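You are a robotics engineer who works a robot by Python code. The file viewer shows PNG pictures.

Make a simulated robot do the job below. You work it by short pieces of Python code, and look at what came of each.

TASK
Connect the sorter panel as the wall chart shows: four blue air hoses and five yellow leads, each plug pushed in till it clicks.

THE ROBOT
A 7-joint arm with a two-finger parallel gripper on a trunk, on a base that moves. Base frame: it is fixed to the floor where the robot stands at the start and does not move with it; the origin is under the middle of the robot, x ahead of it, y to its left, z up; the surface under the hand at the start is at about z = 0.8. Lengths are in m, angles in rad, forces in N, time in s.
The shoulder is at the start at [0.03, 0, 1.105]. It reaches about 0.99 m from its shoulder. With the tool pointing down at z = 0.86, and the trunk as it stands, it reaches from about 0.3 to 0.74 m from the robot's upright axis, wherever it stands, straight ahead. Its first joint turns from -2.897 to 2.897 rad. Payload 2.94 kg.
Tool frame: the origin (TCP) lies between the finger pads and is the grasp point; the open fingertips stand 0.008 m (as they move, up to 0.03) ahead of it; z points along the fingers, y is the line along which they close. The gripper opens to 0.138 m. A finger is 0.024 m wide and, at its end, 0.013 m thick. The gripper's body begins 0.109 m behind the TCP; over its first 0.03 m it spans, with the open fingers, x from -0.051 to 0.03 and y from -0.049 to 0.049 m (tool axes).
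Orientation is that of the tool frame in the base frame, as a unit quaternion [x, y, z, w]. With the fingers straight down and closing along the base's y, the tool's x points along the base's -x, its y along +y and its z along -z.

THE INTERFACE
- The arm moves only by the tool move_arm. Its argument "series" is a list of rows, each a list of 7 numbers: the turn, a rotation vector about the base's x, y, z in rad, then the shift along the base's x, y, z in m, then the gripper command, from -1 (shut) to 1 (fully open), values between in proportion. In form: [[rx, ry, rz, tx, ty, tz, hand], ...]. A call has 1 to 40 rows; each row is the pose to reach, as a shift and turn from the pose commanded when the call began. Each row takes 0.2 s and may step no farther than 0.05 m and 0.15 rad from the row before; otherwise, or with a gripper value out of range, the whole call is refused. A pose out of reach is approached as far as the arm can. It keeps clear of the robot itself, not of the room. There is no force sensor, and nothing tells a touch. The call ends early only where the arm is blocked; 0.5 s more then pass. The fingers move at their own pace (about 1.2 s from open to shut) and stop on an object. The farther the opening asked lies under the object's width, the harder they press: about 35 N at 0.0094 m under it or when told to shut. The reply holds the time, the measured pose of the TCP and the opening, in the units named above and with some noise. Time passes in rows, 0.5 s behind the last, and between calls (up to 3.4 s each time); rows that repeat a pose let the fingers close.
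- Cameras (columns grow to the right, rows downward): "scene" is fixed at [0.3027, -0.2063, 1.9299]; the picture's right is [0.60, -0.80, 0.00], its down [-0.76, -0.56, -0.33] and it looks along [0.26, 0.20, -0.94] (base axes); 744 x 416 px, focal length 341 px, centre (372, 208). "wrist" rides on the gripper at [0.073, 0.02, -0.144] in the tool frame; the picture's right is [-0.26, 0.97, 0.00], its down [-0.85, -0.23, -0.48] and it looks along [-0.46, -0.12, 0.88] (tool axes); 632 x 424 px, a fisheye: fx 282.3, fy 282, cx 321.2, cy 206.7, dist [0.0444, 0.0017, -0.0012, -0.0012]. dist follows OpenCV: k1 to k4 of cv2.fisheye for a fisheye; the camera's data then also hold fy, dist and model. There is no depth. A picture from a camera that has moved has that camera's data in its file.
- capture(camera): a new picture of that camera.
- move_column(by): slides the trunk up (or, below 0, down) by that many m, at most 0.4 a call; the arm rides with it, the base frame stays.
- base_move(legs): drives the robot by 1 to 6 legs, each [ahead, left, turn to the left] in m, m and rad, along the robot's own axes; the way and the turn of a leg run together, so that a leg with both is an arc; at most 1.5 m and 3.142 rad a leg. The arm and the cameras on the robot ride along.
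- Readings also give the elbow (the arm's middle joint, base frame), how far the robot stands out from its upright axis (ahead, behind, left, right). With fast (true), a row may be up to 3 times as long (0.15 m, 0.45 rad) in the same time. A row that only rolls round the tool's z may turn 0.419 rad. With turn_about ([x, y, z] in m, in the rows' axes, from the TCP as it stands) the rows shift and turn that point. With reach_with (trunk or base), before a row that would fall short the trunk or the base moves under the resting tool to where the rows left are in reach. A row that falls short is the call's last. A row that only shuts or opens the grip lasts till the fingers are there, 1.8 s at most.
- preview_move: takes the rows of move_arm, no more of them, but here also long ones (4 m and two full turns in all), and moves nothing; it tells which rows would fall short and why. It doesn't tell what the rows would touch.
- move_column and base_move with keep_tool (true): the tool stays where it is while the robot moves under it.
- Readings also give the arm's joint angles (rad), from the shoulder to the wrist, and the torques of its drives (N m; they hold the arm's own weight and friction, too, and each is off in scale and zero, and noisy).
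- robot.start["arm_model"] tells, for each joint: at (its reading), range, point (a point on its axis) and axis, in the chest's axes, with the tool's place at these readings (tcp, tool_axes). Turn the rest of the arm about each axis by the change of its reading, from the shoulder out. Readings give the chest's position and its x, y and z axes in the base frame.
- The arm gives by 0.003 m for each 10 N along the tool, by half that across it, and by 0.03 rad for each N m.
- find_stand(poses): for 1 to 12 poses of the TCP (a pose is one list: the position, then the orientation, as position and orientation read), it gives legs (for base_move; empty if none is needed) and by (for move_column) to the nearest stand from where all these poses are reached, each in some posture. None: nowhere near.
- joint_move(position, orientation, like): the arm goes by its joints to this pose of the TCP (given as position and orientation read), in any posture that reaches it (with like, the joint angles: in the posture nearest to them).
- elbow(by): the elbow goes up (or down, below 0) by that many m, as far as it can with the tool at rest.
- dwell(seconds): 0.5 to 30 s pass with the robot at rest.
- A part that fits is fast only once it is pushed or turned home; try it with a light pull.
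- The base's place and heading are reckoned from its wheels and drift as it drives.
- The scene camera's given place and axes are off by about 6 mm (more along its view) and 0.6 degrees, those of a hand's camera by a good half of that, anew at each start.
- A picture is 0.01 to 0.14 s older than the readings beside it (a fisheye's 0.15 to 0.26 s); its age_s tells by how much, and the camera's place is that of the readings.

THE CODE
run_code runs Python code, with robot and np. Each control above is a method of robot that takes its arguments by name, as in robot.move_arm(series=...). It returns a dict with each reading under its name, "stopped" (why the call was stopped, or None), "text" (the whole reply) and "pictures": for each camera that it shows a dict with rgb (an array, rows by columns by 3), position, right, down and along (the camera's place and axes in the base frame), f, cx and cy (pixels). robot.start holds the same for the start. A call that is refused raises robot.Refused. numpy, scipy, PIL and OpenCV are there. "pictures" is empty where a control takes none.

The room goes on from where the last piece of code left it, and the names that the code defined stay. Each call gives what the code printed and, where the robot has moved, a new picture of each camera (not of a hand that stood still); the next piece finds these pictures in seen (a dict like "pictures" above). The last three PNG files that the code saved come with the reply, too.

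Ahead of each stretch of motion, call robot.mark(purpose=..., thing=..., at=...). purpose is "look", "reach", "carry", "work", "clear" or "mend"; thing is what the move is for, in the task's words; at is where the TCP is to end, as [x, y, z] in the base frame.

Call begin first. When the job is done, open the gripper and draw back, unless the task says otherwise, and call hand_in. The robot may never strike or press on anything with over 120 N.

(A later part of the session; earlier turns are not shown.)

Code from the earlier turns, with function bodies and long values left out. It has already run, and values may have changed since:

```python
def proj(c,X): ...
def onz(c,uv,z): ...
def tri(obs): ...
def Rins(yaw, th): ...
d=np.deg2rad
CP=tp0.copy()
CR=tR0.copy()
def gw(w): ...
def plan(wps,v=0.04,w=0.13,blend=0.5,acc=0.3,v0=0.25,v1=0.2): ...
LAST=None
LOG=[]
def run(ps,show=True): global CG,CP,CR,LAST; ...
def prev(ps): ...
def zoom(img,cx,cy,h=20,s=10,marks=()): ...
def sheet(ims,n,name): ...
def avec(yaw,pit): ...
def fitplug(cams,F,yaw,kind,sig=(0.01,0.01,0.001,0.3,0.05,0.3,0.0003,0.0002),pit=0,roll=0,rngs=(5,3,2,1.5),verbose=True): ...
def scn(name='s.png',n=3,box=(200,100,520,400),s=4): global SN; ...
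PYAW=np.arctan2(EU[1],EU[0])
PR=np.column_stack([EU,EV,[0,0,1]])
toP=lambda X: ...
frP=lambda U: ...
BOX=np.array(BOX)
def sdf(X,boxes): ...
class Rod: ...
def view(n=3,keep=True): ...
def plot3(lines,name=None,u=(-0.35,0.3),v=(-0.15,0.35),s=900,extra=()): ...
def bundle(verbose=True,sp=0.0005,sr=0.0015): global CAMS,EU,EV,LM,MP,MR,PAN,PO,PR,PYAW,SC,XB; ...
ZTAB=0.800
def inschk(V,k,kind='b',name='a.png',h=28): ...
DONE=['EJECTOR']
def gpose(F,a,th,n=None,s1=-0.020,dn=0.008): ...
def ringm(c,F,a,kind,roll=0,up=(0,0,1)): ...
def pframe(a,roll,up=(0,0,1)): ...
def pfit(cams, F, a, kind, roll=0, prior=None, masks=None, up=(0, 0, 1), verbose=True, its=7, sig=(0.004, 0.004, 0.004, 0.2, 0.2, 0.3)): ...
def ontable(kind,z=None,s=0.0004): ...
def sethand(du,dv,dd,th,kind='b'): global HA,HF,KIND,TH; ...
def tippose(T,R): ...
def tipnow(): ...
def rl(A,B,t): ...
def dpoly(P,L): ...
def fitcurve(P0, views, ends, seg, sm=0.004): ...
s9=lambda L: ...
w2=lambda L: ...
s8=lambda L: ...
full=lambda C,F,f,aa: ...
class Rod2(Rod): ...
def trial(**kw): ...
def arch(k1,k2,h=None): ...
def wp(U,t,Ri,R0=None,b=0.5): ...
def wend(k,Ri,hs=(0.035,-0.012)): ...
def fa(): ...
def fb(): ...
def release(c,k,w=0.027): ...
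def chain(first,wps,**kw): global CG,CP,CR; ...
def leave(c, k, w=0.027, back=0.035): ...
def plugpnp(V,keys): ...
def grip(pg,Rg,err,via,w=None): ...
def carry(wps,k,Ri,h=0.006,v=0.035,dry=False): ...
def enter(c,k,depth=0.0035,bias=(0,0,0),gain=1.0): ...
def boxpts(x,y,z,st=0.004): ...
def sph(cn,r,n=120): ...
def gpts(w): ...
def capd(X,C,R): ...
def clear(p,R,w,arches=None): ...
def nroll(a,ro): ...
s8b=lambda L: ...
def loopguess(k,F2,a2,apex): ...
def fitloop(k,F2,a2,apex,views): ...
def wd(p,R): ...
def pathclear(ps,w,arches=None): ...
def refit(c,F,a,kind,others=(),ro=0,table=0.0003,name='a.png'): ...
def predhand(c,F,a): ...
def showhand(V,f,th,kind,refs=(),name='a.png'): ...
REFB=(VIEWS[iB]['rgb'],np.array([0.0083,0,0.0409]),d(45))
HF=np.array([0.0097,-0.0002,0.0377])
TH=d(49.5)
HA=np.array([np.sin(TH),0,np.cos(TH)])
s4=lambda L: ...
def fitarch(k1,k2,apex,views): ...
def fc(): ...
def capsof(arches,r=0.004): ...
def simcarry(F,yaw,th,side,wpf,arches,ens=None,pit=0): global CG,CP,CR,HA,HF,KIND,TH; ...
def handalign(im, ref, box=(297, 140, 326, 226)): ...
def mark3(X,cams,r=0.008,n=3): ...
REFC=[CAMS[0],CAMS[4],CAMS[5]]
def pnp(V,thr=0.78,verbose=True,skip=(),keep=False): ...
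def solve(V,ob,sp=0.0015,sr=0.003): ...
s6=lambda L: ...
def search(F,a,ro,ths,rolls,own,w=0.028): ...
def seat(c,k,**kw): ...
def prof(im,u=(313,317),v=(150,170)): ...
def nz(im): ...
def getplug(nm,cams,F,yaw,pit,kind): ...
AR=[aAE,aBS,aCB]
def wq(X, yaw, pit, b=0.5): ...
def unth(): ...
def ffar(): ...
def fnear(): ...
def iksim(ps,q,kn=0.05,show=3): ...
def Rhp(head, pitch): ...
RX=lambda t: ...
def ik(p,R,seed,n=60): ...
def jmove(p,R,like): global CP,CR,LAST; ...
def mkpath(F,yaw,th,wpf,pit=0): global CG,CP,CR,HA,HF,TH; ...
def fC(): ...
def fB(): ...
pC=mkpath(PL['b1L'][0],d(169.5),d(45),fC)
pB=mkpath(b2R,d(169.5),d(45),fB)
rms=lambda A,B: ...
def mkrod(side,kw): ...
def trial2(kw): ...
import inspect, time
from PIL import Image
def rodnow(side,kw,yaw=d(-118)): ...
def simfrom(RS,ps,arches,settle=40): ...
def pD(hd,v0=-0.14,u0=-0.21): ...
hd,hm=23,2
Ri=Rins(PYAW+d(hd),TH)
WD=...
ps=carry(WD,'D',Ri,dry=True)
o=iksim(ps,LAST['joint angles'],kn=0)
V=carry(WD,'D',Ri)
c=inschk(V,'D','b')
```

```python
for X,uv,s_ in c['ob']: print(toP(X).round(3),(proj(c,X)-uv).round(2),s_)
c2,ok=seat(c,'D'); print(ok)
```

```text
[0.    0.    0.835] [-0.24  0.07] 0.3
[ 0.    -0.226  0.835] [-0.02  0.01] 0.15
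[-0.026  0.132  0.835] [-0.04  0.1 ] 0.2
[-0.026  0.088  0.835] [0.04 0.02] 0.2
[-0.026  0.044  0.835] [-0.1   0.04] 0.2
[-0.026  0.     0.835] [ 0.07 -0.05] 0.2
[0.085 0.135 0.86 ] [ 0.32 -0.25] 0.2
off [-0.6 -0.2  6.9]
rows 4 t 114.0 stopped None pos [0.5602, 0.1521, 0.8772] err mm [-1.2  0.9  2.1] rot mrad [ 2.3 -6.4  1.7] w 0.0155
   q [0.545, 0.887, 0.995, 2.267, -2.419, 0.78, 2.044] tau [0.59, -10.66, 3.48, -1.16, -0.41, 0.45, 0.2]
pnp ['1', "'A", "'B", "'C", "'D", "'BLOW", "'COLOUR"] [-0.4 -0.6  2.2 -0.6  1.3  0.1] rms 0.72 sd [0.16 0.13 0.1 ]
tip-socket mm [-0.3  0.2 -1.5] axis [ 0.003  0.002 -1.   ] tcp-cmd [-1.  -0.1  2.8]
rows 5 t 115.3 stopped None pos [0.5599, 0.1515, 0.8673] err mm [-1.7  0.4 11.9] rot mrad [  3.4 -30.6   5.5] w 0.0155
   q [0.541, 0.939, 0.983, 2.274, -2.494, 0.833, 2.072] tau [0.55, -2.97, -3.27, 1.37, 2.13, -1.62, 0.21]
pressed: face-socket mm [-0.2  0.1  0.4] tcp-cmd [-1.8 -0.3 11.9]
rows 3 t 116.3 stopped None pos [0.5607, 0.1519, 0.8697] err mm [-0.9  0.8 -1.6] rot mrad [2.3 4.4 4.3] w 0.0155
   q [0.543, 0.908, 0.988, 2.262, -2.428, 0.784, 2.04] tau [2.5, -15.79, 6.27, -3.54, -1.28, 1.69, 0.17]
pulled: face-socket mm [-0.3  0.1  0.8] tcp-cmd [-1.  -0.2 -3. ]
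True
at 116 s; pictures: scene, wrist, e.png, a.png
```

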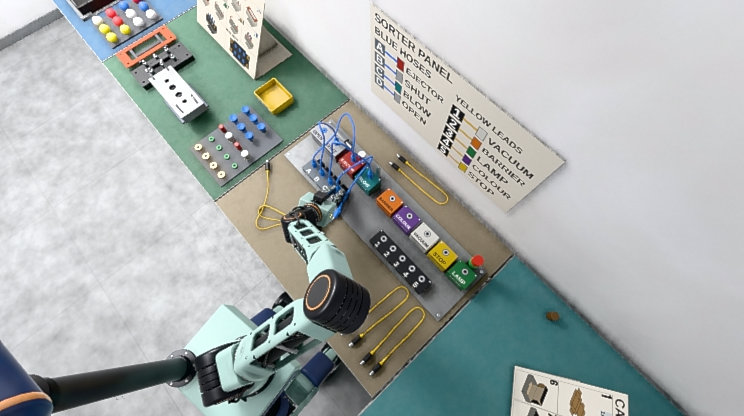

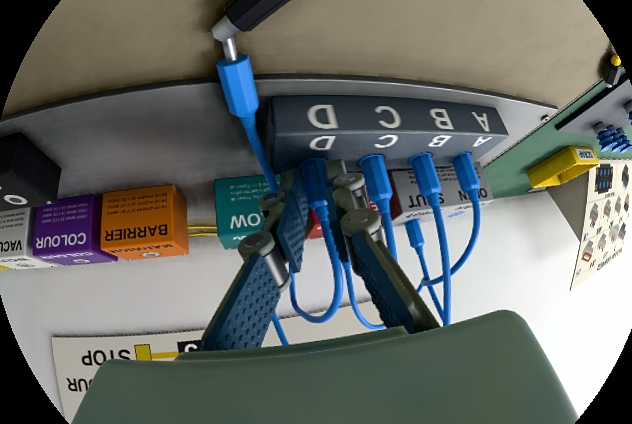

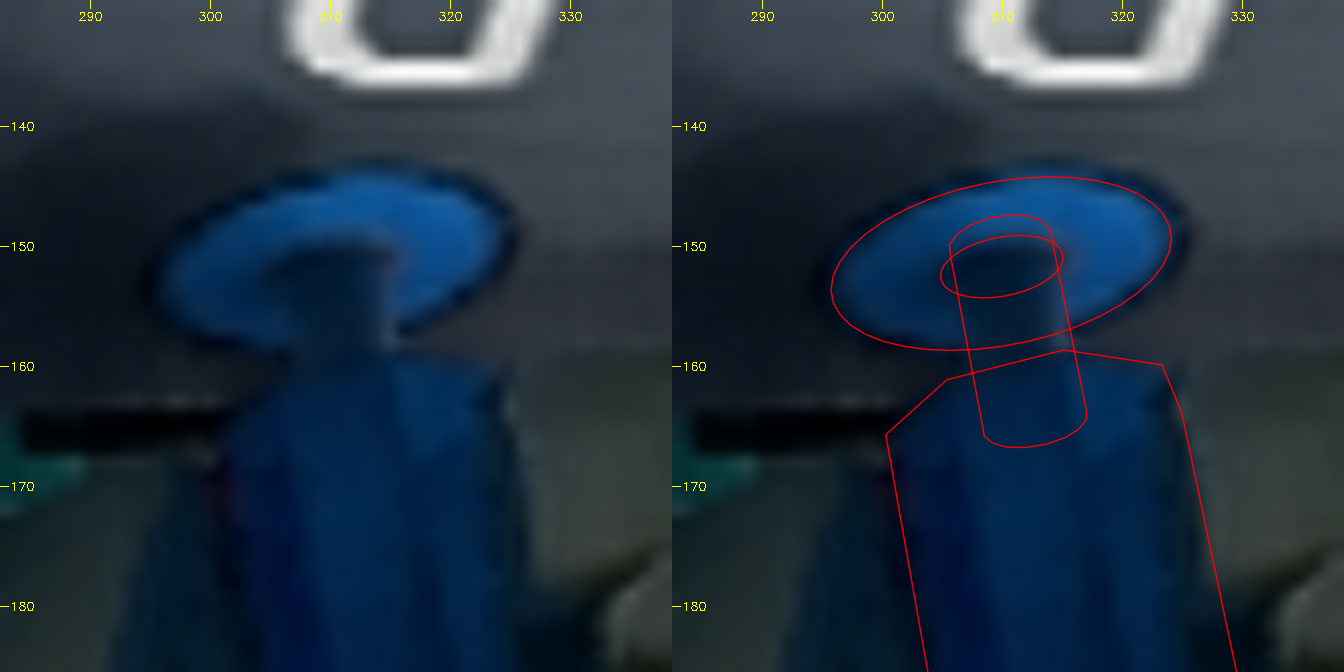

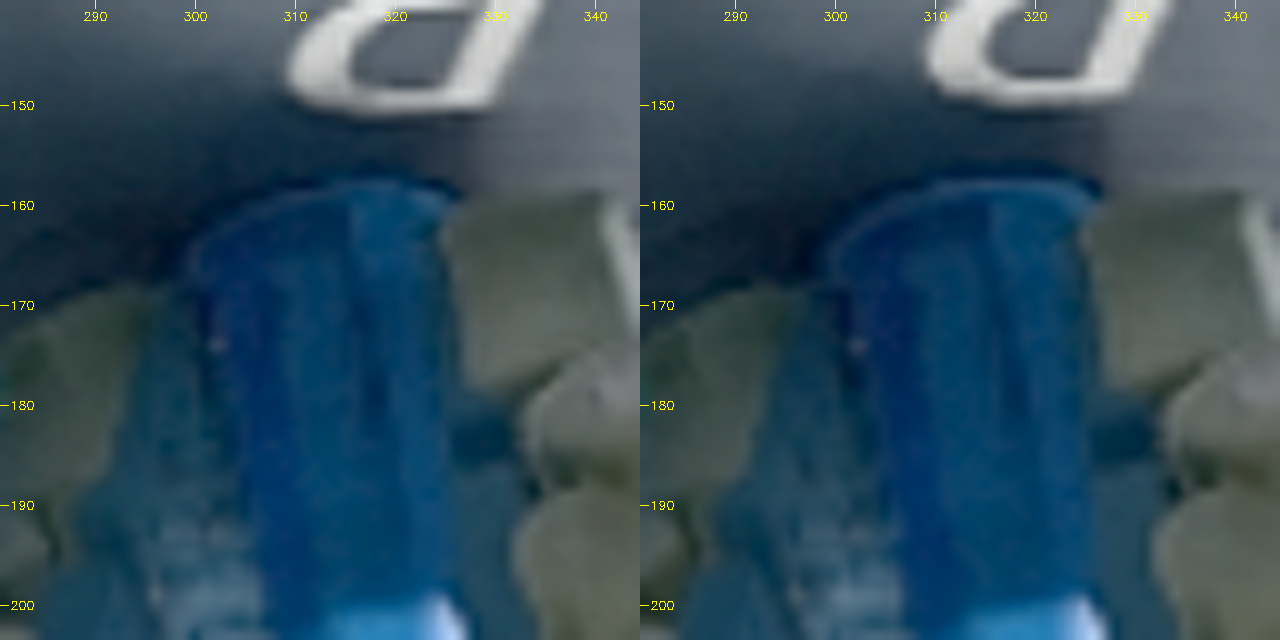

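```python
DONE.append('D'); cD2=c2
scn('s.png',box=(300,130,400,240),s=10)
Image.fromarray(c2['rgb']).crop((170,0,400,350)).resize((690,1050),Image.BICUBIC).save('w.png')
print(tri([(SN,(333.5,217.5)),(c2,(232,61))]))
print(toP(onz(c2,np.array([232,61.]),0.808)),toP(onz(c2,np.array([243,112.]),0.816)))
```

```text
(array([0.5026, 0.1182, 0.8106]), [array([-0.2, -0.5]), array([-3.5, -1.7])])
[-0.0674 -0.0497  0.808 ] [-0.0353 -0.0448  0.816 ]
at 116 s; pictures: s.png, w.png
```

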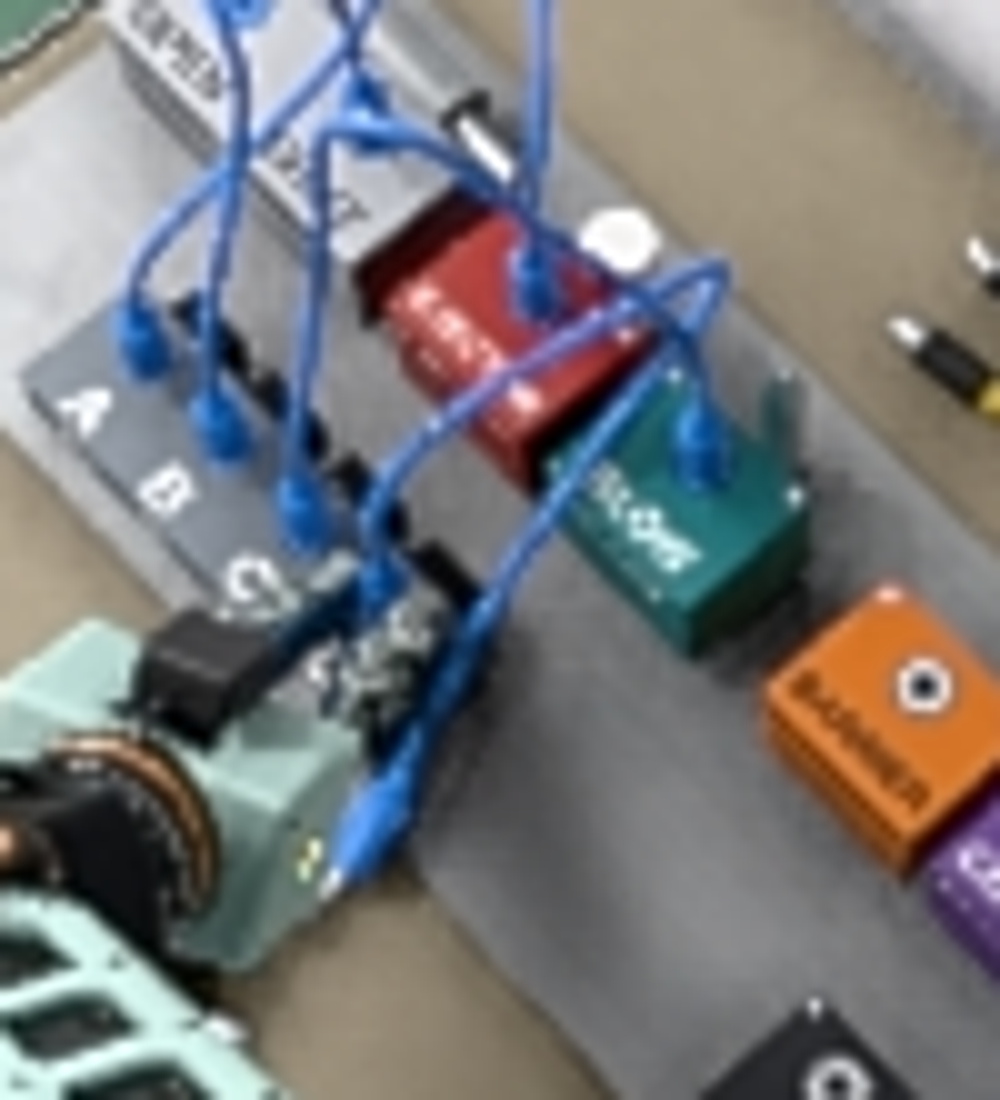

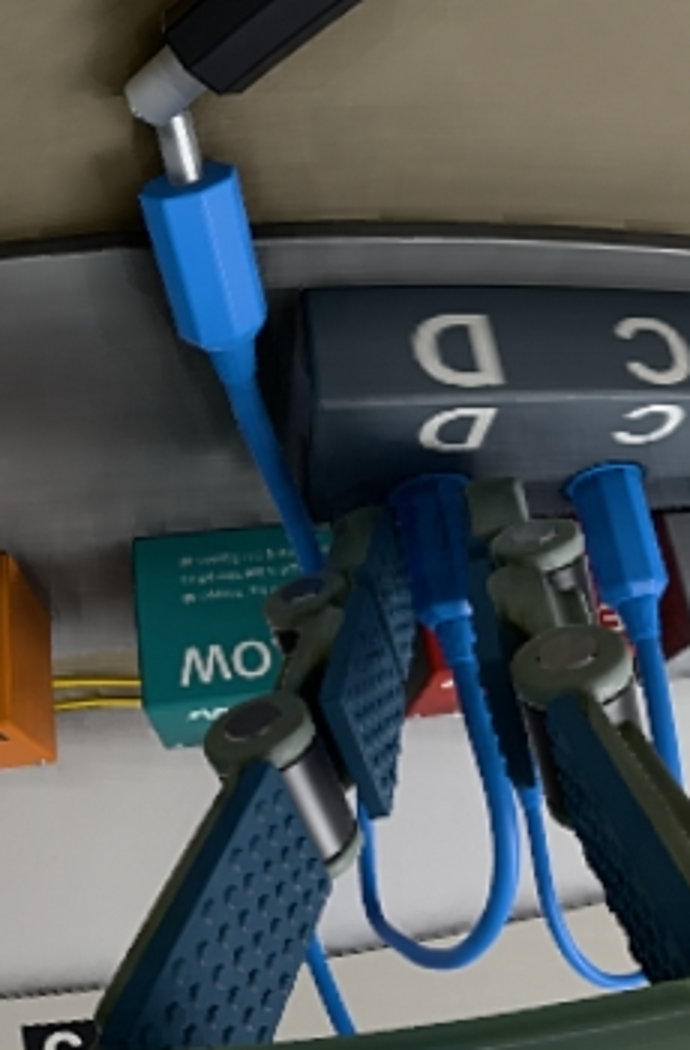

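```python
F0=frP([-0.065,-0.049,0.809]); a0=avec(PYAW+d(188),d(-25))
x=fitplug([c2,SN],F0,PYAW+d(188),'b',pit=d(-25),sig=(0.01,0.01,0.004,0.3,0.3,0.3,0.0001,0.0001),rngs=(8,5,3,2))
F11,a11,ro11=pfit([c2,SN],x[:3],avec(x[3],x[4]),'b',roll=x[5],prior=ontable('b',s=0.0004))
print(toP(F11),a11@PR)
sc_=lambda P:[(300+p[0]/10-0.45,130+p[1]/10-0.45) for p in P]
wc_=lambda P:[(170+p[0]/3-0.33,p[1]/3-0.33) for p in P]
vs=[(SN,sc_([(374,530),(390,480),(430,430),(490,385),(560,345),(630,305),(690,275),(722,268),(712,300),(690,330),(650,380),(600,445),(550,515),(500,590),(460,665),(425,740)])),(c2,wc_([(245,400),(275,480),(310,565),(365,820),(370,900),(400,945),(440,960),(485,945),(505,890),(505,820),(490,750),(470,680)]))]
L11=fitloop('D',F11,a11,frP([0.12,-0.03,0.95]),vs); print(toP(L11).round(3))
sheet([zoom(c2['rgb'],*proj(c2,F11-0.015*a11),h=48,s=7,marks=ringm(c2,F11,a11,'b',ro11)),zoom(SN['rgb'],350,180,h=48,s=7,marks=[proj(SN,L11)]+ringm(SN,F11,a11,'b',ro11)),zoom(c2['rgb'],290,200,h=168,s=2,marks=[proj(c2,L11)])],3,'a.png')
```

```text
F [0.5102 0.1191 0.8075] yaw,pit,roll [182.8 -27.8   1.4] lb,rb [0.03   0.0087] n [75, 18] med 0.07
F [0.511  0.1187 0.8053] tip [0.5002 0.1183 0.8002] yaw -177.8 pit -25.3 roll -2.2 sd [0.2  0.05 0.21] [0.5 0.1 0.3] res 14.5
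[-0.0626 -0.0493  0.8053] [-0.8813 -0.2012 -0.4275]
cost 16.7 len 0.4318309311965566
[[ 0.     0.     0.835]
 [ 0.    -0.     0.865]
 [ 0.001  0.002  0.887]
 [ 0.009  0.005  0.908]
 [ 0.022  0.006  0.925]
 [ 0.04   0.004  0.937]
 [ 0.061 -0.     0.941]
 [ 0.083 -0.004  0.941]
 [ 0.105 -0.007  0.938]
 [ 0.126 -0.009  0.932]
 [ 0.142 -0.01   0.919]
 [ 0.147 -0.008  0.9  ]
 [ 0.139 -0.005  0.88 ]
 [ 0.124 -0.004  0.866]
 [ 0.104 -0.005  0.857]
 [ 0.083 -0.009  0.852]
 [ 0.062 -0.014  0.849]
 [ 0.042 -0.02   0.846]
 [ 0.021 -0.026  0.842]
 [ 0.002 -0.032  0.835]
 [-0.017 -0.038  0.827]
 [-0.036 -0.043  0.818]
 [-0.063 -0.049  0.805]
 [-0.073 -0.052  0.8  ]]
at 116 s; pictures: none, as the robot has not moved
```

View /tmp/a.png

```text
The path /tmp/a.png does not exist. Please provide a valid path.
```

```python
import os; print(os.getcwd(), Image.open('a.png').size)
sheet([zoom(c2['rgb'],*proj(c2,F11-0.015*a11),h=48,s=7,marks=ringm(c2,F11,a11,'b',ro11)),zoom(SN['rgb'],350,180,h=48,s=7,marks=[proj(SN,L11)]+ringm(SN,F11,a11,'b',ro11)),zoom(c2['rgb'],290,200,h=168,s=2,marks=[proj(c2,L11)])],2,'b.png')
```

```text
/workdir/runs/start0 (2016, 672)
at 116 s; pictures: b.png
```

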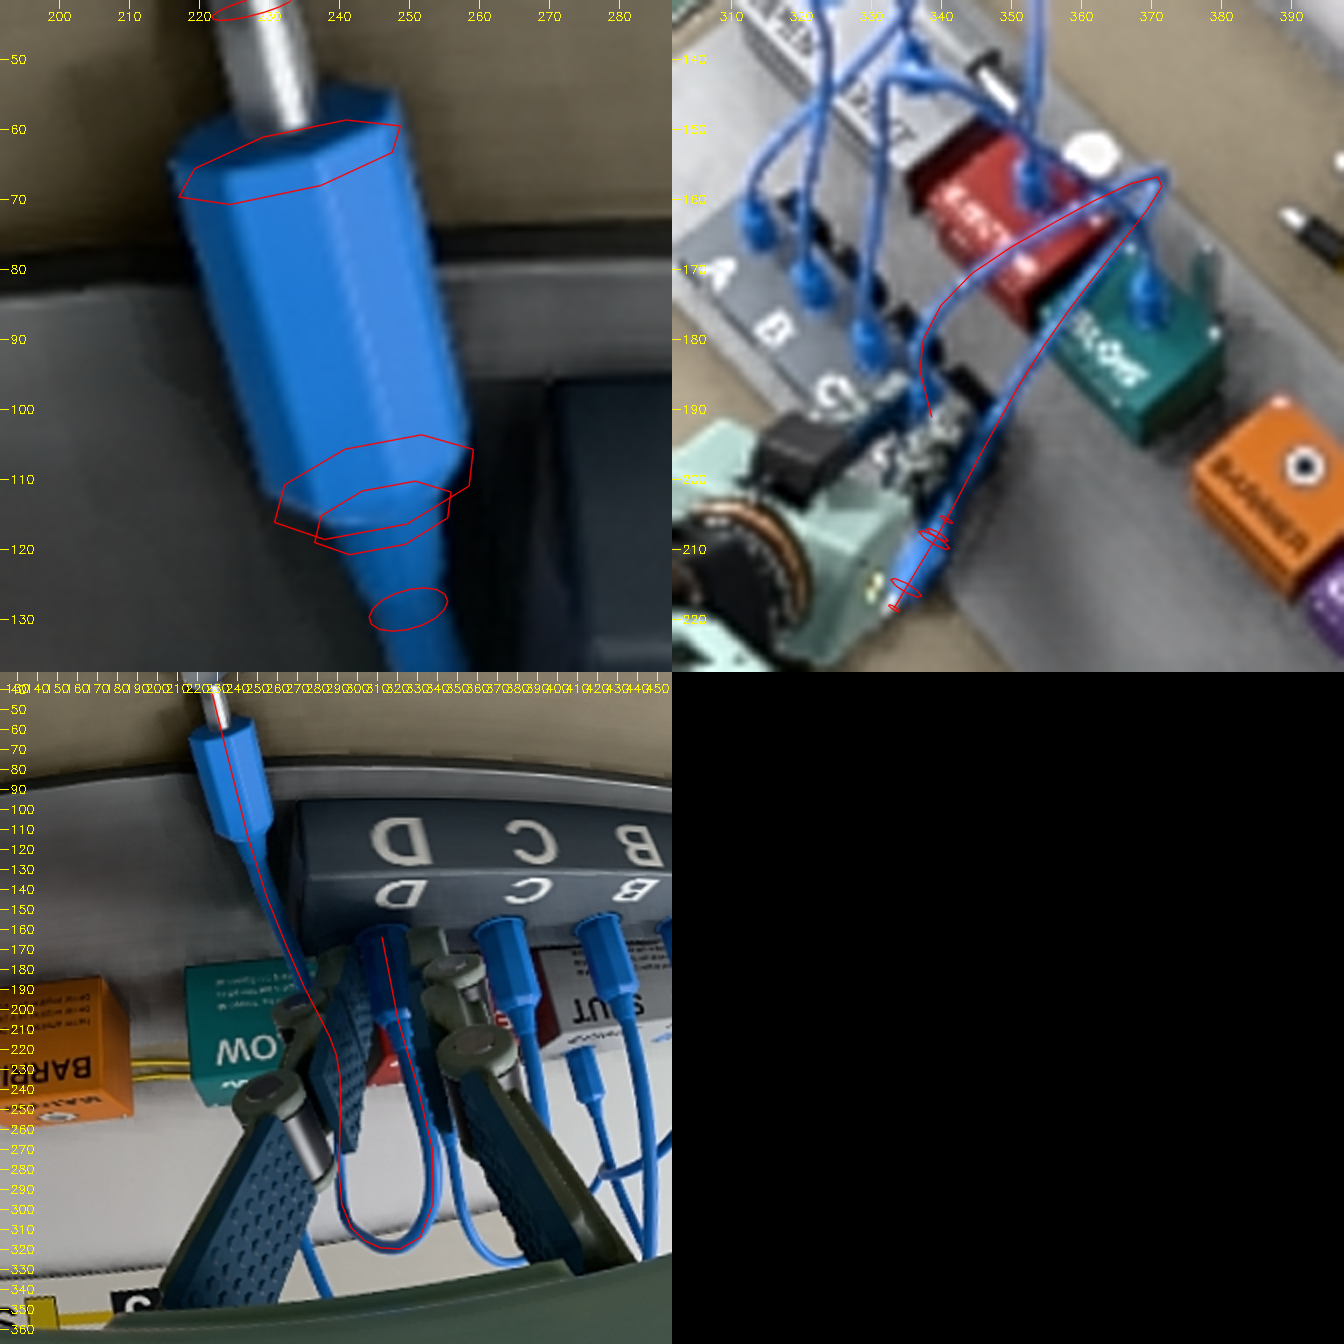

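```python
print(ZTAB)
for z0,p0 in ((0.8085,-15),(0.809,-20),(0.810,-10)):
    F0=onz(c2,np.array([232,61.]),z0)
    o=pfit([c2],F0,avec(PYAW+d(191),d(p0)),'b',roll=0,sig=(0.004,0.004,0.004,0.2,0.2,0.3),its=12)
F11,a11,ro11=o
sheet([zoom(c2['rgb'],*proj(c2,F11-0.015*a11),h=48,s=7,marks=ringm(c2,F11,a11,'b',ro11)),zoom(SN['rgb'],337,212,h=16,s=21,marks=ringm(SN,F11,a11,'b',ro11))],2,'b.png'); print(toP(F11),a11@PR)
```

```text
0.8
F [0.5086 0.1186 0.8043] tip [0.4977 0.1182 0.7994] yaw -177.7 pit -24.4 roll -3.4 sd [0.18 0.03 0.19] [0.2 0.1 0.3] res 4.5
F [0.5084 0.1186 0.8046] tip [0.4974 0.1182 0.7996] yaw -177.7 pit -24.2 roll -3.4 sd [0.16 0.03 0.16] [0.2 0.1 0.3] res 4.6
F [0.5085 0.1186 0.8045] tip [0.4976 0.1182 0.7995] yaw -177.7 pit -24.3 roll -3.3 sd [0.18 0.04 0.18] [0.2 0.1 0.3] res 4.6
[-0.0651 -0.0498  0.8045] [-0.8882 -0.2035 -0.4119]
at 116 s; pictures: b.png
```

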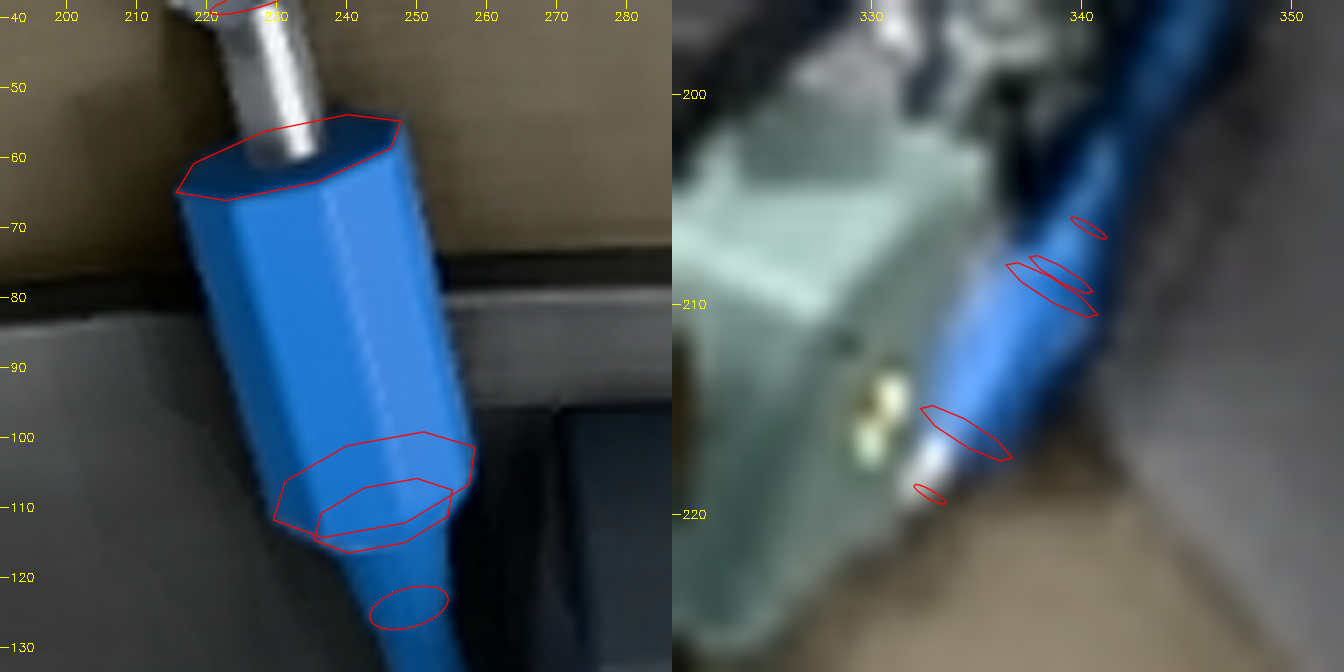

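```python
F11=onz(c2,proj(c2,F11),0.8076); print(toP(F11))
L11=fitloop('D',F11,a11,frP([0.12,-0.02,0.95]),vs)
U=toP(L11); print(U[12:].round(3))
print(BOX.round(3))
search(F11,a11,ro11,(40,45,50,55),(-45,-30,-15,0,15,30,45),[L11[:-5]],w=0.025)
```

```text
[-0.0679 -0.0498  0.8076]
cost 17.8 len 0.4330632318591688
[[ 0.137 -0.005  0.88 ]
 [ 0.121 -0.005  0.866]
 [ 0.101 -0.006  0.857]
 [ 0.08  -0.01   0.852]
 [ 0.059 -0.015  0.849]
 [ 0.038 -0.021  0.846]
 [ 0.018 -0.027  0.842]
 [-0.002 -0.033  0.836]
 [-0.022 -0.039  0.828]
 [-0.041 -0.044  0.82 ]
 [-0.068 -0.05   0.808]
 [-0.079 -0.052  0.803]]
[[-1.     1.    -2.     2.     0.5    0.8  ]
 [-0.05   0.18  -0.53   0.26   0.7    0.804]
 [-0.04   0.017 -0.027  0.159  0.7    0.835]
 [-0.04   0.017 -0.429 -0.199  0.7    0.835]
 [ 0.072  0.13   0.1    0.242  0.7    0.86 ]
 [ 0.29   0.5   -2.     2.     0.5    2.   ]
 [ 0.072  0.13   0.009  0.083  0.7    0.86 ]
 [ 0.072  0.13  -0.076 -0.002  0.7    0.86 ]
 [ 0.072  0.13  -0.186 -0.112  0.7    0.86 ]
 [ 0.072  0.13  -0.268 -0.194  0.7    0.86 ]
 [ 0.072  0.13  -0.35  -0.276  0.7    0.86 ]
 [ 0.072  0.13  -0.432 -0.358  0.7    0.86 ]
 [ 0.072  0.13  -0.514 -0.44   0.7    0.86 ]]
40 -45 [-9.2 17.7 38.5 35. ] z [-0.6   0.33 -0.73] reach 0.67
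40 -30 [-5.4 38.2 31.7 23.3] z [-0.53  0.21 -0.82] reach 0.652
40 -15 [-0.4 55.4 21.4  6.8] z [-0.47  0.06 -0.88] reach 0.644
40 0 [-0.5 62.5 13.8 -0.1] z [-0.42 -0.1  -0.9 ] reach 0.647
40 15 [-3.  60.   8.4 -1.6] z [-0.39 -0.26 -0.88] reach 0.662
40 30 [-8.3 51.6  6.4 -3.4] z [-0.39 -0.42 -0.82] reach 0.685
40 45 [-14.4  40.6  -1.5  -3.2] z [-0.4  -0.56 -0.73] reach 0.716
45 -45 [-8.6 21.  44.2 48.6] z [-0.54  0.39 -0.75] reach 0.647
45 -30 [-4.7 44.4 37.2 33.9] z [-0.46  0.26 -0.85] reach 0.626
45 -15 [ 0.3 65.8 27.9 18. ] z [-0.39  0.1  -0.91] reach 0.618
45 0 [ 0.2 73.7 20.7 -2.4] z [-0.34 -0.08 -0.94] reach 0.621
45 15 [-1.7 71.8 15.3 -2.8] z [-0.31 -0.26 -0.91] reach 0.638
45 30 [-6.5 62.8 12.2 -3.8] z [-0.3  -0.43 -0.85] reach 0.665
45 45 [-12.3  44.1  -0.9  -3.4] z [-0.32 -0.59 -0.75] reach 0.699
50 -45 [-8.  27.5 47.1 51.6] z [-0.47  0.45 -0.76] reach 0.624
50 -30 [-4.1 52.1 41.  44.5] z [-0.39  0.3  -0.87] reach 0.6
50 -15 [ 0.9 75.3 33.8 29.1] z [-0.32  0.13 -0.94] reach 0.59
50 0 [ 1.8 84.7 27.2 10.2] z [-0.26 -0.06 -0.96] reach 0.595
50 15 [-0.2 83.4 22.6  0.7] z [-0.23 -0.26 -0.94] reach 0.613
50 30 [-4.5 69.  18.6 -1.7] z [-0.22 -0.44 -0.87] reach 0.643
50 45 [-10.9  47.2   8.   -3.6] z [-0.23 -0.61 -0.76] reach 0.681
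55 -45 [-7.5 34.3 49.7 54.3] z [-0.41  0.5  -0.76] reach 0.6
55 -30 [-3.6 60.2 44.  48.5] z [-0.32  0.35 -0.88] reach 0.574
55 -15 [ 1.4 83.8 38.9 37.8] z [-0.24  0.16 -0.96] reach 0.562
55 0 [ 3.4 95.5 33.3 20.3] z [-0.18 -0.04 -0.98] reach 0.567
55 15 [ 0.7 92.5 28.5  9.8] z [-0.14 -0.25 -0.96] reach 0.588
55 30 [-3.6 73.  22.8 -2.1] z [-0.13 -0.45 -0.88] reach 0.621
55 45 [-8.1 50.   9.  -3.6] z [-0.15 -0.63 -0.76] reach 0.663
at 116 s; pictures: none, as the robot has not moved
```

```python
th=d(50)
for rr in (-5,-8,-12):
  for dn in (0.007,0.0055):
    pg,Rg=gpose(F11,a11,th,nroll(a11,d(rr)),s1=-0.0035-0.024*np.sin(th),dn=dn); print(rr,dn,clear(pg,Rg,0.025,AR+[L11[:-5]]))
pg,Rg=gpose(F11,a11,th,nroll(a11,d(-8)),s1=-0.0035-0.024*np.sin(th),dn=0.006)
sv=(HF,HA,TH); HF=Rg.T@(F11-pg); HA=Rg.T@a11; TH=th
for hd in (-30,-20,-10,0,10,20):
    Ri=Rins(PYAW+d(hd),th); p=tippose(LM['OPEN']+[0,0,-0.012],Ri); print(hd,clear(p,Ri,0.027),wd(p,Ri))
HF,HA,TH=sv
p0=CP+[0,0,(c2['tp']-CP)[2]]; g=gw(0.025)
pre=pg-0.045*Rg[:,2]
w_=[(p0-0.06*CR[:,2],CR,g),(pre+frP([-0.025,-0.005,0.035])-frP([0,0,0]),rl(CR,Rg,0.7),g),(pre,Rg,g)]
ps=chain([(p0,CR,g)],w_); print(len(ps),prev(ps)); pathclear(ps[2:],0.025,AR+[L11[:-5]]); o=iksim(ps,LAST['joint angles'],kn=0,show=2)
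```

```text
-5 0.007 [ 3.2 82.3 29.3 17.3]
-5 0.0055 [ 4.5 83.8 30.3 18. ]
-8 0.007 [ 3.5 80.6 30.5 21. ]
-8 0.0055 [ 4.8 82.  31.4 21.7]
-12 0.007 [ 2.  78.  32.3 25.9]
-12 0.0055 [ 3.3 79.4 33.2 26.6]
-30 [  4.1 109.   38.3  43.7] 0.717
-20 [  4.1 109.8  36.7  42. ] 0.677
-10 [  4.1 103.4  36.2  38.9] 0.64
0 [  4.1 101.2  31.1  33.3] 0.607
10 [ 4.1 88.9 26.5 25.8] 0.579
20 [ 4.1 81.1 22.  14.9] 0.559
12 every row is in reach
min clear [finger-box, body-box, plugs, cables] [ 22.  119.5  30.2  22. ] at [9 9 0 9] of 10 max reach 0.59
[[ 0.55  0.89  1.    2.29 -2.42  0.79  2.05  0.  ]
 [ 0.62  0.7   1.06  2.34 -2.18  0.62  1.96  0.  ]
 [ 0.62  0.6   1.03  2.17 -1.31  0.48  1.19  0.  ]
 [ 0.67  0.8   1.16  1.95 -0.95  0.83  0.8   0.  ]
 [ 0.57  0.96  1.13  1.67 -0.8   1.14  0.63  0.  ]
 [ 0.46  1.1   1.08  1.43 -0.74  1.34  0.55  0.  ]]
[ 0.44  1.12  1.07  1.39 -0.73  1.38  0.54  0.  ]
at 116 s; pictures: scene, wrist
```

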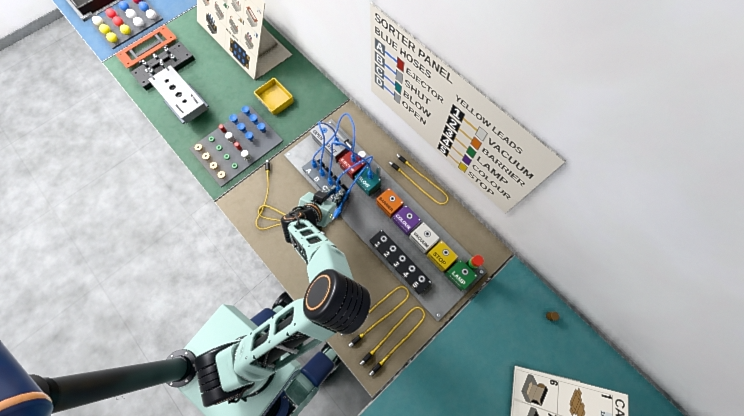

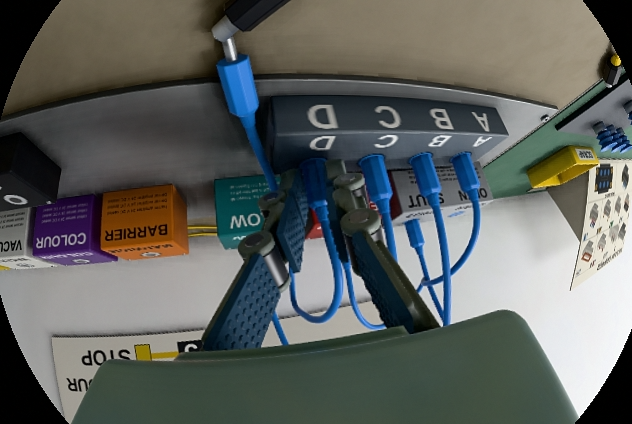

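```python
pb=leave(c2,'D',w=0.025,back=0.06)
robot.mark(purpose='reach',thing='blue air hose, second plug',at=pg.tolist())
run(plan([(pb,CR,g)]+w_[1:])); V=view(); c=pnp(V)
F0=F11.copy()
o=pfit([c],F11,a11,'b',roll=ro11,sig=(0.004,0.004,0.004,0.2,0.2,0.3),its=10,prior=ontable('b',s=0.0001))
sheet([zoom(c['rgb'],*proj(c,o[0]-0.015*o[1]),h=48,s=7,marks=ringm(c,o[0],o[1],'b',o[2])),zoom(c['rgb'],*proj(c,o[0]-0.015*o[1]),h=48,s=7,marks=ringm(c,F11,a11,'b',ro11))],2,'b.png'); print((o[0]-F11)*1e3)
```

```text
rows 12 t 119.9 stopped None pos [0.5364, 0.1123, 0.8856] err mm [-0.7 -0.   0.8] rot mrad [3.3 1.9 0.4] w 0.0242
   q [0.426, 1.093, 1.03, 1.388, -0.695, 1.356, 0.513] tau [1.59, -18.67, 5.95, -2.81, 0.39, 0.35, 0.18]
pnp ['1', '2', '3', '4', "'A", "'B", "'C", "'1", "'2", "'3", "'COLOUR", "'VACUUM"] [ 2.   0.8 -0.9 -3.   2.1  3.1] rms 0.40 sd [0.14 0.19 0.14]
F [0.5068 0.1191 0.8077] tip [0.4959 0.1188 0.8027] yaw -178.1 pit -24.7 roll -3.5 sd [0.06 0.06 0.14] [0.5 0.1 0.5] res 4.4
[ 0.9562 -0.0252  0.1454]
at 120 s; pictures: scene, wrist, b.png
```

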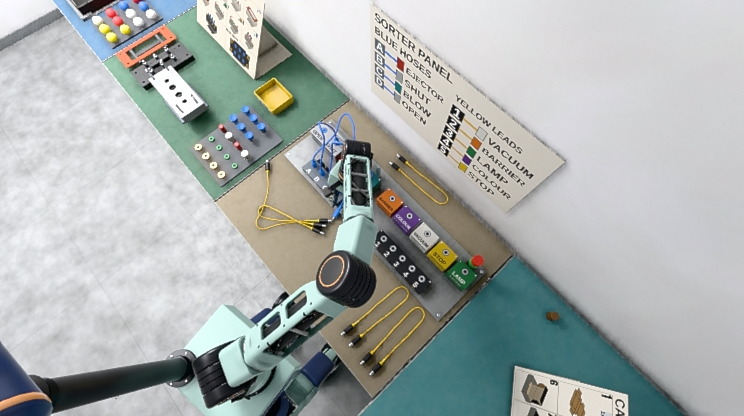

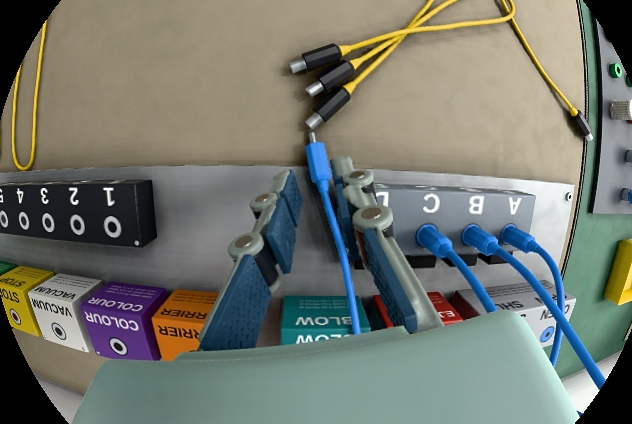

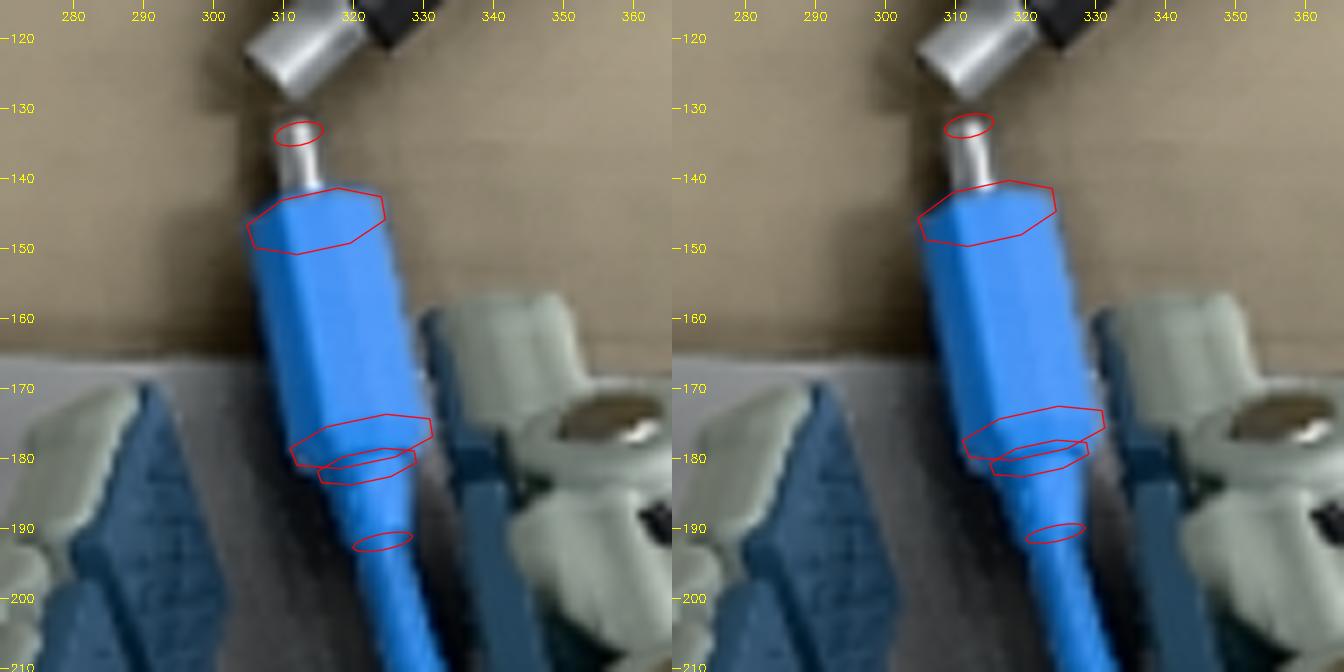

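```python
cY1=c; REFC.append(c); F11,a11,ro11=o
pg,Rg=gpose(F11,a11,th,nroll(a11,d(-8)),s1=-0.0035-0.024*np.sin(th),dn=0.0063); print(clear(pg,Rg,0.025,AR+[L11[:-5]]),(c['tp']-CP)*1e3)
V=grip(pg,Rg,0.6*(c['tp']-CP),-0.015*Rg[:,2],0.025); c=pnp(V); f,th_=predhand(c,F11,a11); showhand(V,f,th_,'b',[REFB],name='a.png')
```

```text
[ 3.9 82.  30.5 22. ] [-0.4592 -0.6132  0.0686]
rows 7 t 121.9 stopped None pos [0.5261, 0.1178, 0.8416] err mm [ 0.4  0.9 -0.2] rot mrad [-0.1  3.2 -3.5] w 0.0159
   q [0.426, 1.136, 0.998, 1.449, -0.733, 1.265, 0.552] tau [0.81, -18.56, 6.12, -2.44, 0.44, 0.29, 0.14]
pnp ['1', '2', '3', "'A", "'B", "'C", "'1", "'2"] [-0.8 -0.8 -0.4 -2.4  0.5  1.2] rms 0.19 sd [0.08 0.19 0.13]
F in tool [ 0.0085 -0.0001  0.0378] theta 49.7 ay -0.003
du,dv [-1.4 -3.5] dd -4.1
at 122 s; pictures: scene, wrist, a.png
```

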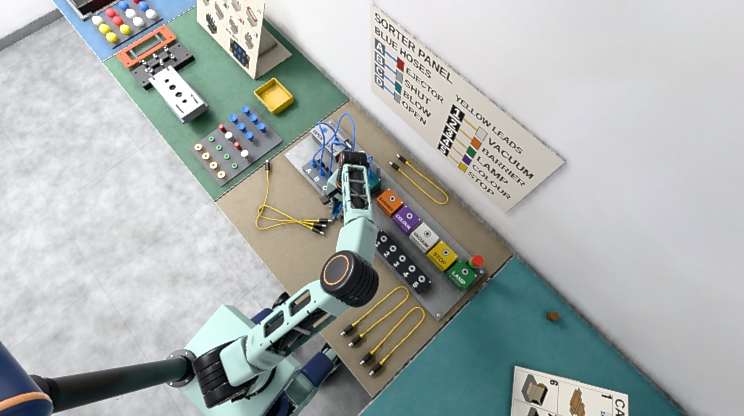

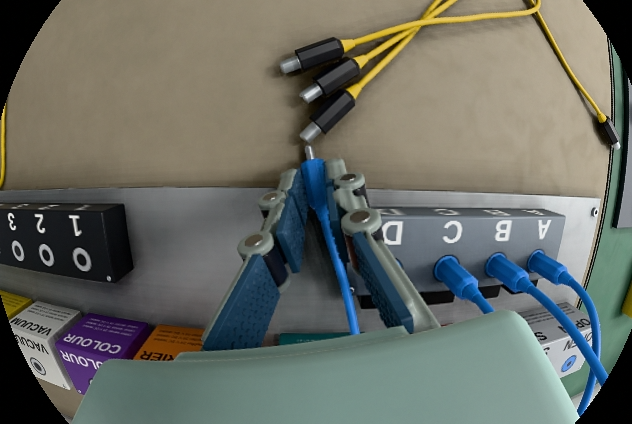

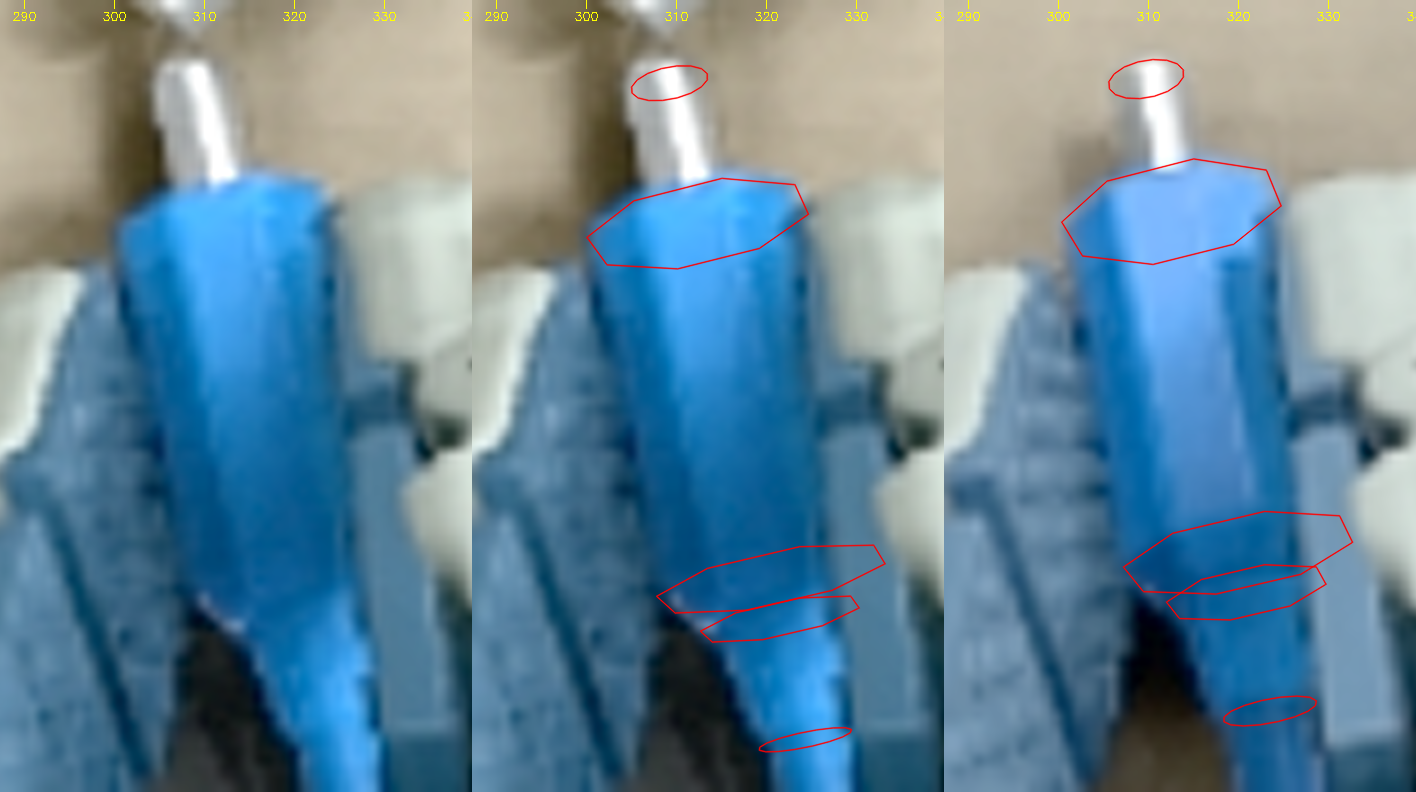

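```python
cY2=c; REFC.append(c)
sethand(-1.7,-4.0,-0.0041,d(49.7),'b')
Ri=Rins(PYAW+d(-12),TH)
WO=[wp([-0.085,-0.052,0.85],0.08,Ri),wp([-0.14,-0.03,0.91],0.45,Ri),wp([-0.13,0.16,0.915],0.95,Ri),wp([-0.04,0.225,0.91],1.0,Ri)]
ps=carry(WO,'OPEN',Ri,dry=True); pathclear(ps[1:],0.016); o=iksim(ps,LAST['joint angles'],kn=0)
T=np.array([p+R@(HF-0.04*HA) for p,R,_ in ps]); print(toP(T)[::2].round(3))
print([tuple(clear(p,R,0.016)) for p,R,_ in ps[::3]])
plot3(AR,'a.png',u=(-0.3,0.25),v=(-0.2,0.35),extra=[T,L11]);
```

```text
HF [ 0.0089 -0.0001  0.0379] tip [ 0.018  -0.0001  0.0457]
23 every row is in reach
min clear [finger-box, body-box, plugs, cables] [ 14.6 115.3  42.8  38.5] at [ 0  0 21 17] of 22 max reach 0.647
[[ 0.44  1.11  1.    1.48 -0.74  1.25  0.57  0.  ]
 [ 0.54  0.79  1.08  1.84 -0.76  1.01  0.86  0.  ]
 [ 0.31  0.45  1.01  2.11 -0.97  0.78  1.48  0.  ]
 [-0.25  0.58  0.81  1.98 -1.33  1.07  2.14  0.  ]
 [-0.52  0.84  0.67  1.6  -1.47  1.3   2.2   0.  ]
 [-0.49  0.99  0.61  1.3  -1.53  1.25  2.    0.  ]
 [-0.44  1.11  0.59  1.06 -1.54  1.16  1.83  0.  ]
 [-0.45  1.14  0.57  1.06 -1.56  1.15  1.87  0.  ]]
[-0.45  1.15  0.57  1.06 -1.57  1.14  1.87  0.  ]
[[-0.033 -0.042  0.833]
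 [-0.049 -0.041  0.88 ]
 [-0.085 -0.031  0.925]
 [-0.108  0.011  0.95 ]
 [-0.118  0.076  0.96 ]
 [-0.114  0.144  0.964]
 [-0.075  0.198  0.964]
 [-0.009  0.218  0.96 ]
 [ 0.06   0.213  0.955]
 [ 0.11   0.207  0.945]
 [ 0.11   0.207  0.926]
 [ 0.11   0.207  0.918]]
[(np.float64(7.2), np.float64(92.4), np.float64(34.8), np.float64(34.9)), (np.float64(66.2), np.float64(191.6), np.float64(78.0), np.float64(97.1)), (np.float64(120.0), np.float64(246.3), np.float64(116.5), np.float64(122.7)), (np.float64(128.6), np.float64(212.0), np.float64(123.5), np.float64(125.1)), (np.float64(107.0), np.float64(178.9), np.float64(101.0), np.float64(103.7)), (np.float64(79.8), np.float64(168.3), np.float64(72.6), np.float64(67.2)), (np.float64(48.3), np.float64(147.2), np.float64(48.4), np.float64(38.5)), (np.float64(25.0), np.float64(125.7), np.float64(43.5), np.float64(42.3))]
at 122 s; pictures: scene, wrist, a.png
```

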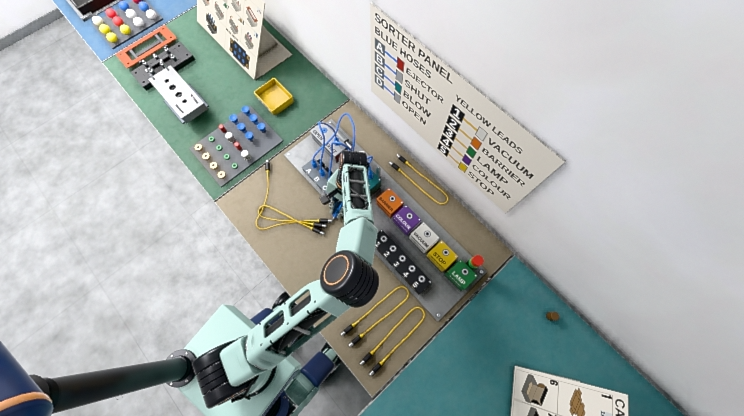

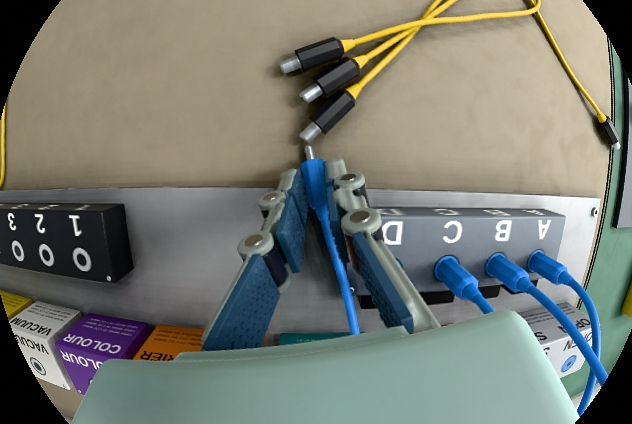

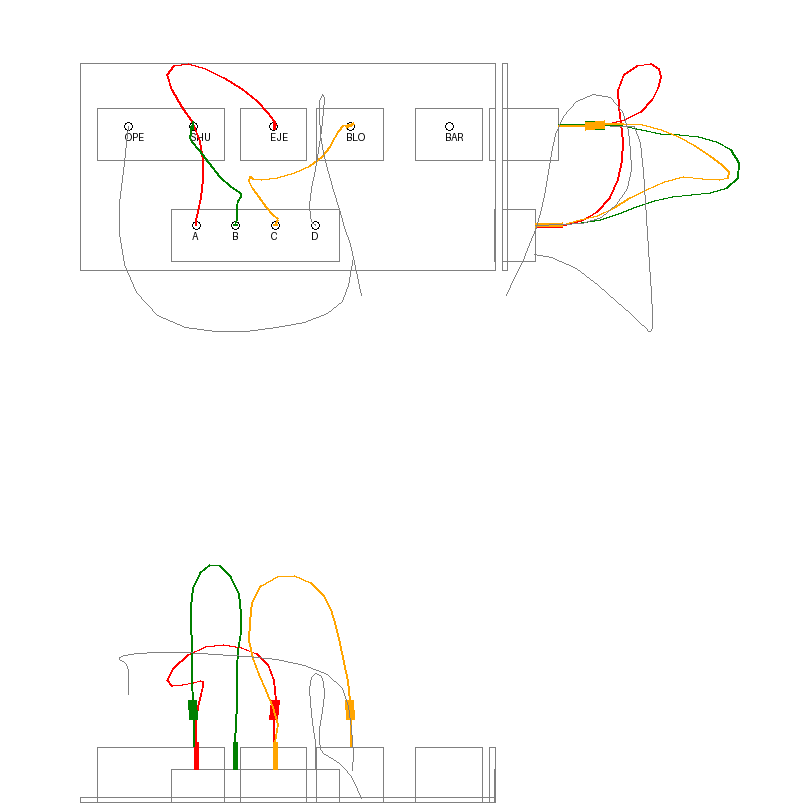

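```python
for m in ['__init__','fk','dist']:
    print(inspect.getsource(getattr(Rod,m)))
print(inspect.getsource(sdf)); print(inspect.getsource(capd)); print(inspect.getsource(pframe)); import os; print(os.cpu_count())
try:
    import numba; print('numba')
except Exception as e: print(e)
```

```text
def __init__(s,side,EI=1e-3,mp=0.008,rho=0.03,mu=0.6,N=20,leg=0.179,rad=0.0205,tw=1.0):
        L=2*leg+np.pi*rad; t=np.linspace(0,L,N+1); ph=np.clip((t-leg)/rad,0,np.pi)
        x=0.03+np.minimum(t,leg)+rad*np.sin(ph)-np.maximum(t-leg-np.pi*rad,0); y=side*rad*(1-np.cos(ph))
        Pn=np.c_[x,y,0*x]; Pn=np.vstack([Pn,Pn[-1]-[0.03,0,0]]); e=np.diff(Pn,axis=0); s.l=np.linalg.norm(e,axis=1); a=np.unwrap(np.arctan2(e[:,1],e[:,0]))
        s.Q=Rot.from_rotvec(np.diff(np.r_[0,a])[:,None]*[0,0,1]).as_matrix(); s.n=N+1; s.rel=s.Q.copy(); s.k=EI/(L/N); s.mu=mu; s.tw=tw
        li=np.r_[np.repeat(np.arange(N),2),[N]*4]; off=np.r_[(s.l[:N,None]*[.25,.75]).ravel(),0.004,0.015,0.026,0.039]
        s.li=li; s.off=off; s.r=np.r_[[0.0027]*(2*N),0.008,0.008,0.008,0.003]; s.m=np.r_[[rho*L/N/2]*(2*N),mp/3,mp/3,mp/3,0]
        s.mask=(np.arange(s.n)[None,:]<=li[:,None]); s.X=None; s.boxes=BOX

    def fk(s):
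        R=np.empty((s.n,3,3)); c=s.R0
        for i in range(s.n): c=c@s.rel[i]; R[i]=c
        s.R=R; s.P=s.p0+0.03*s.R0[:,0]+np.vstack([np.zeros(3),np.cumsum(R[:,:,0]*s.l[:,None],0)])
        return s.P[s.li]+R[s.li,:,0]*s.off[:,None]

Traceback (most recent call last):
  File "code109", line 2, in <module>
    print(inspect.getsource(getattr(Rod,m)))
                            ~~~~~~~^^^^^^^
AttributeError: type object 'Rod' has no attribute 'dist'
at 122 s; pictures: none, as the robot has not moved
```

```python
import os; print(os.cpu_count())
```

```text
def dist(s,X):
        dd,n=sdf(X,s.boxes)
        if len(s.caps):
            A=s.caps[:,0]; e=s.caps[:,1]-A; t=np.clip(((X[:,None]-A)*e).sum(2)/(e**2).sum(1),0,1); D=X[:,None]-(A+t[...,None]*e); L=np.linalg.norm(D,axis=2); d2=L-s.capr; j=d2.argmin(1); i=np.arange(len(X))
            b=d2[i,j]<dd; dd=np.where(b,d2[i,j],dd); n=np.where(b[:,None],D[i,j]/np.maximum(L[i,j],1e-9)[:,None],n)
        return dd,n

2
at 122 s; pictures: none, as the robot has not moved
```

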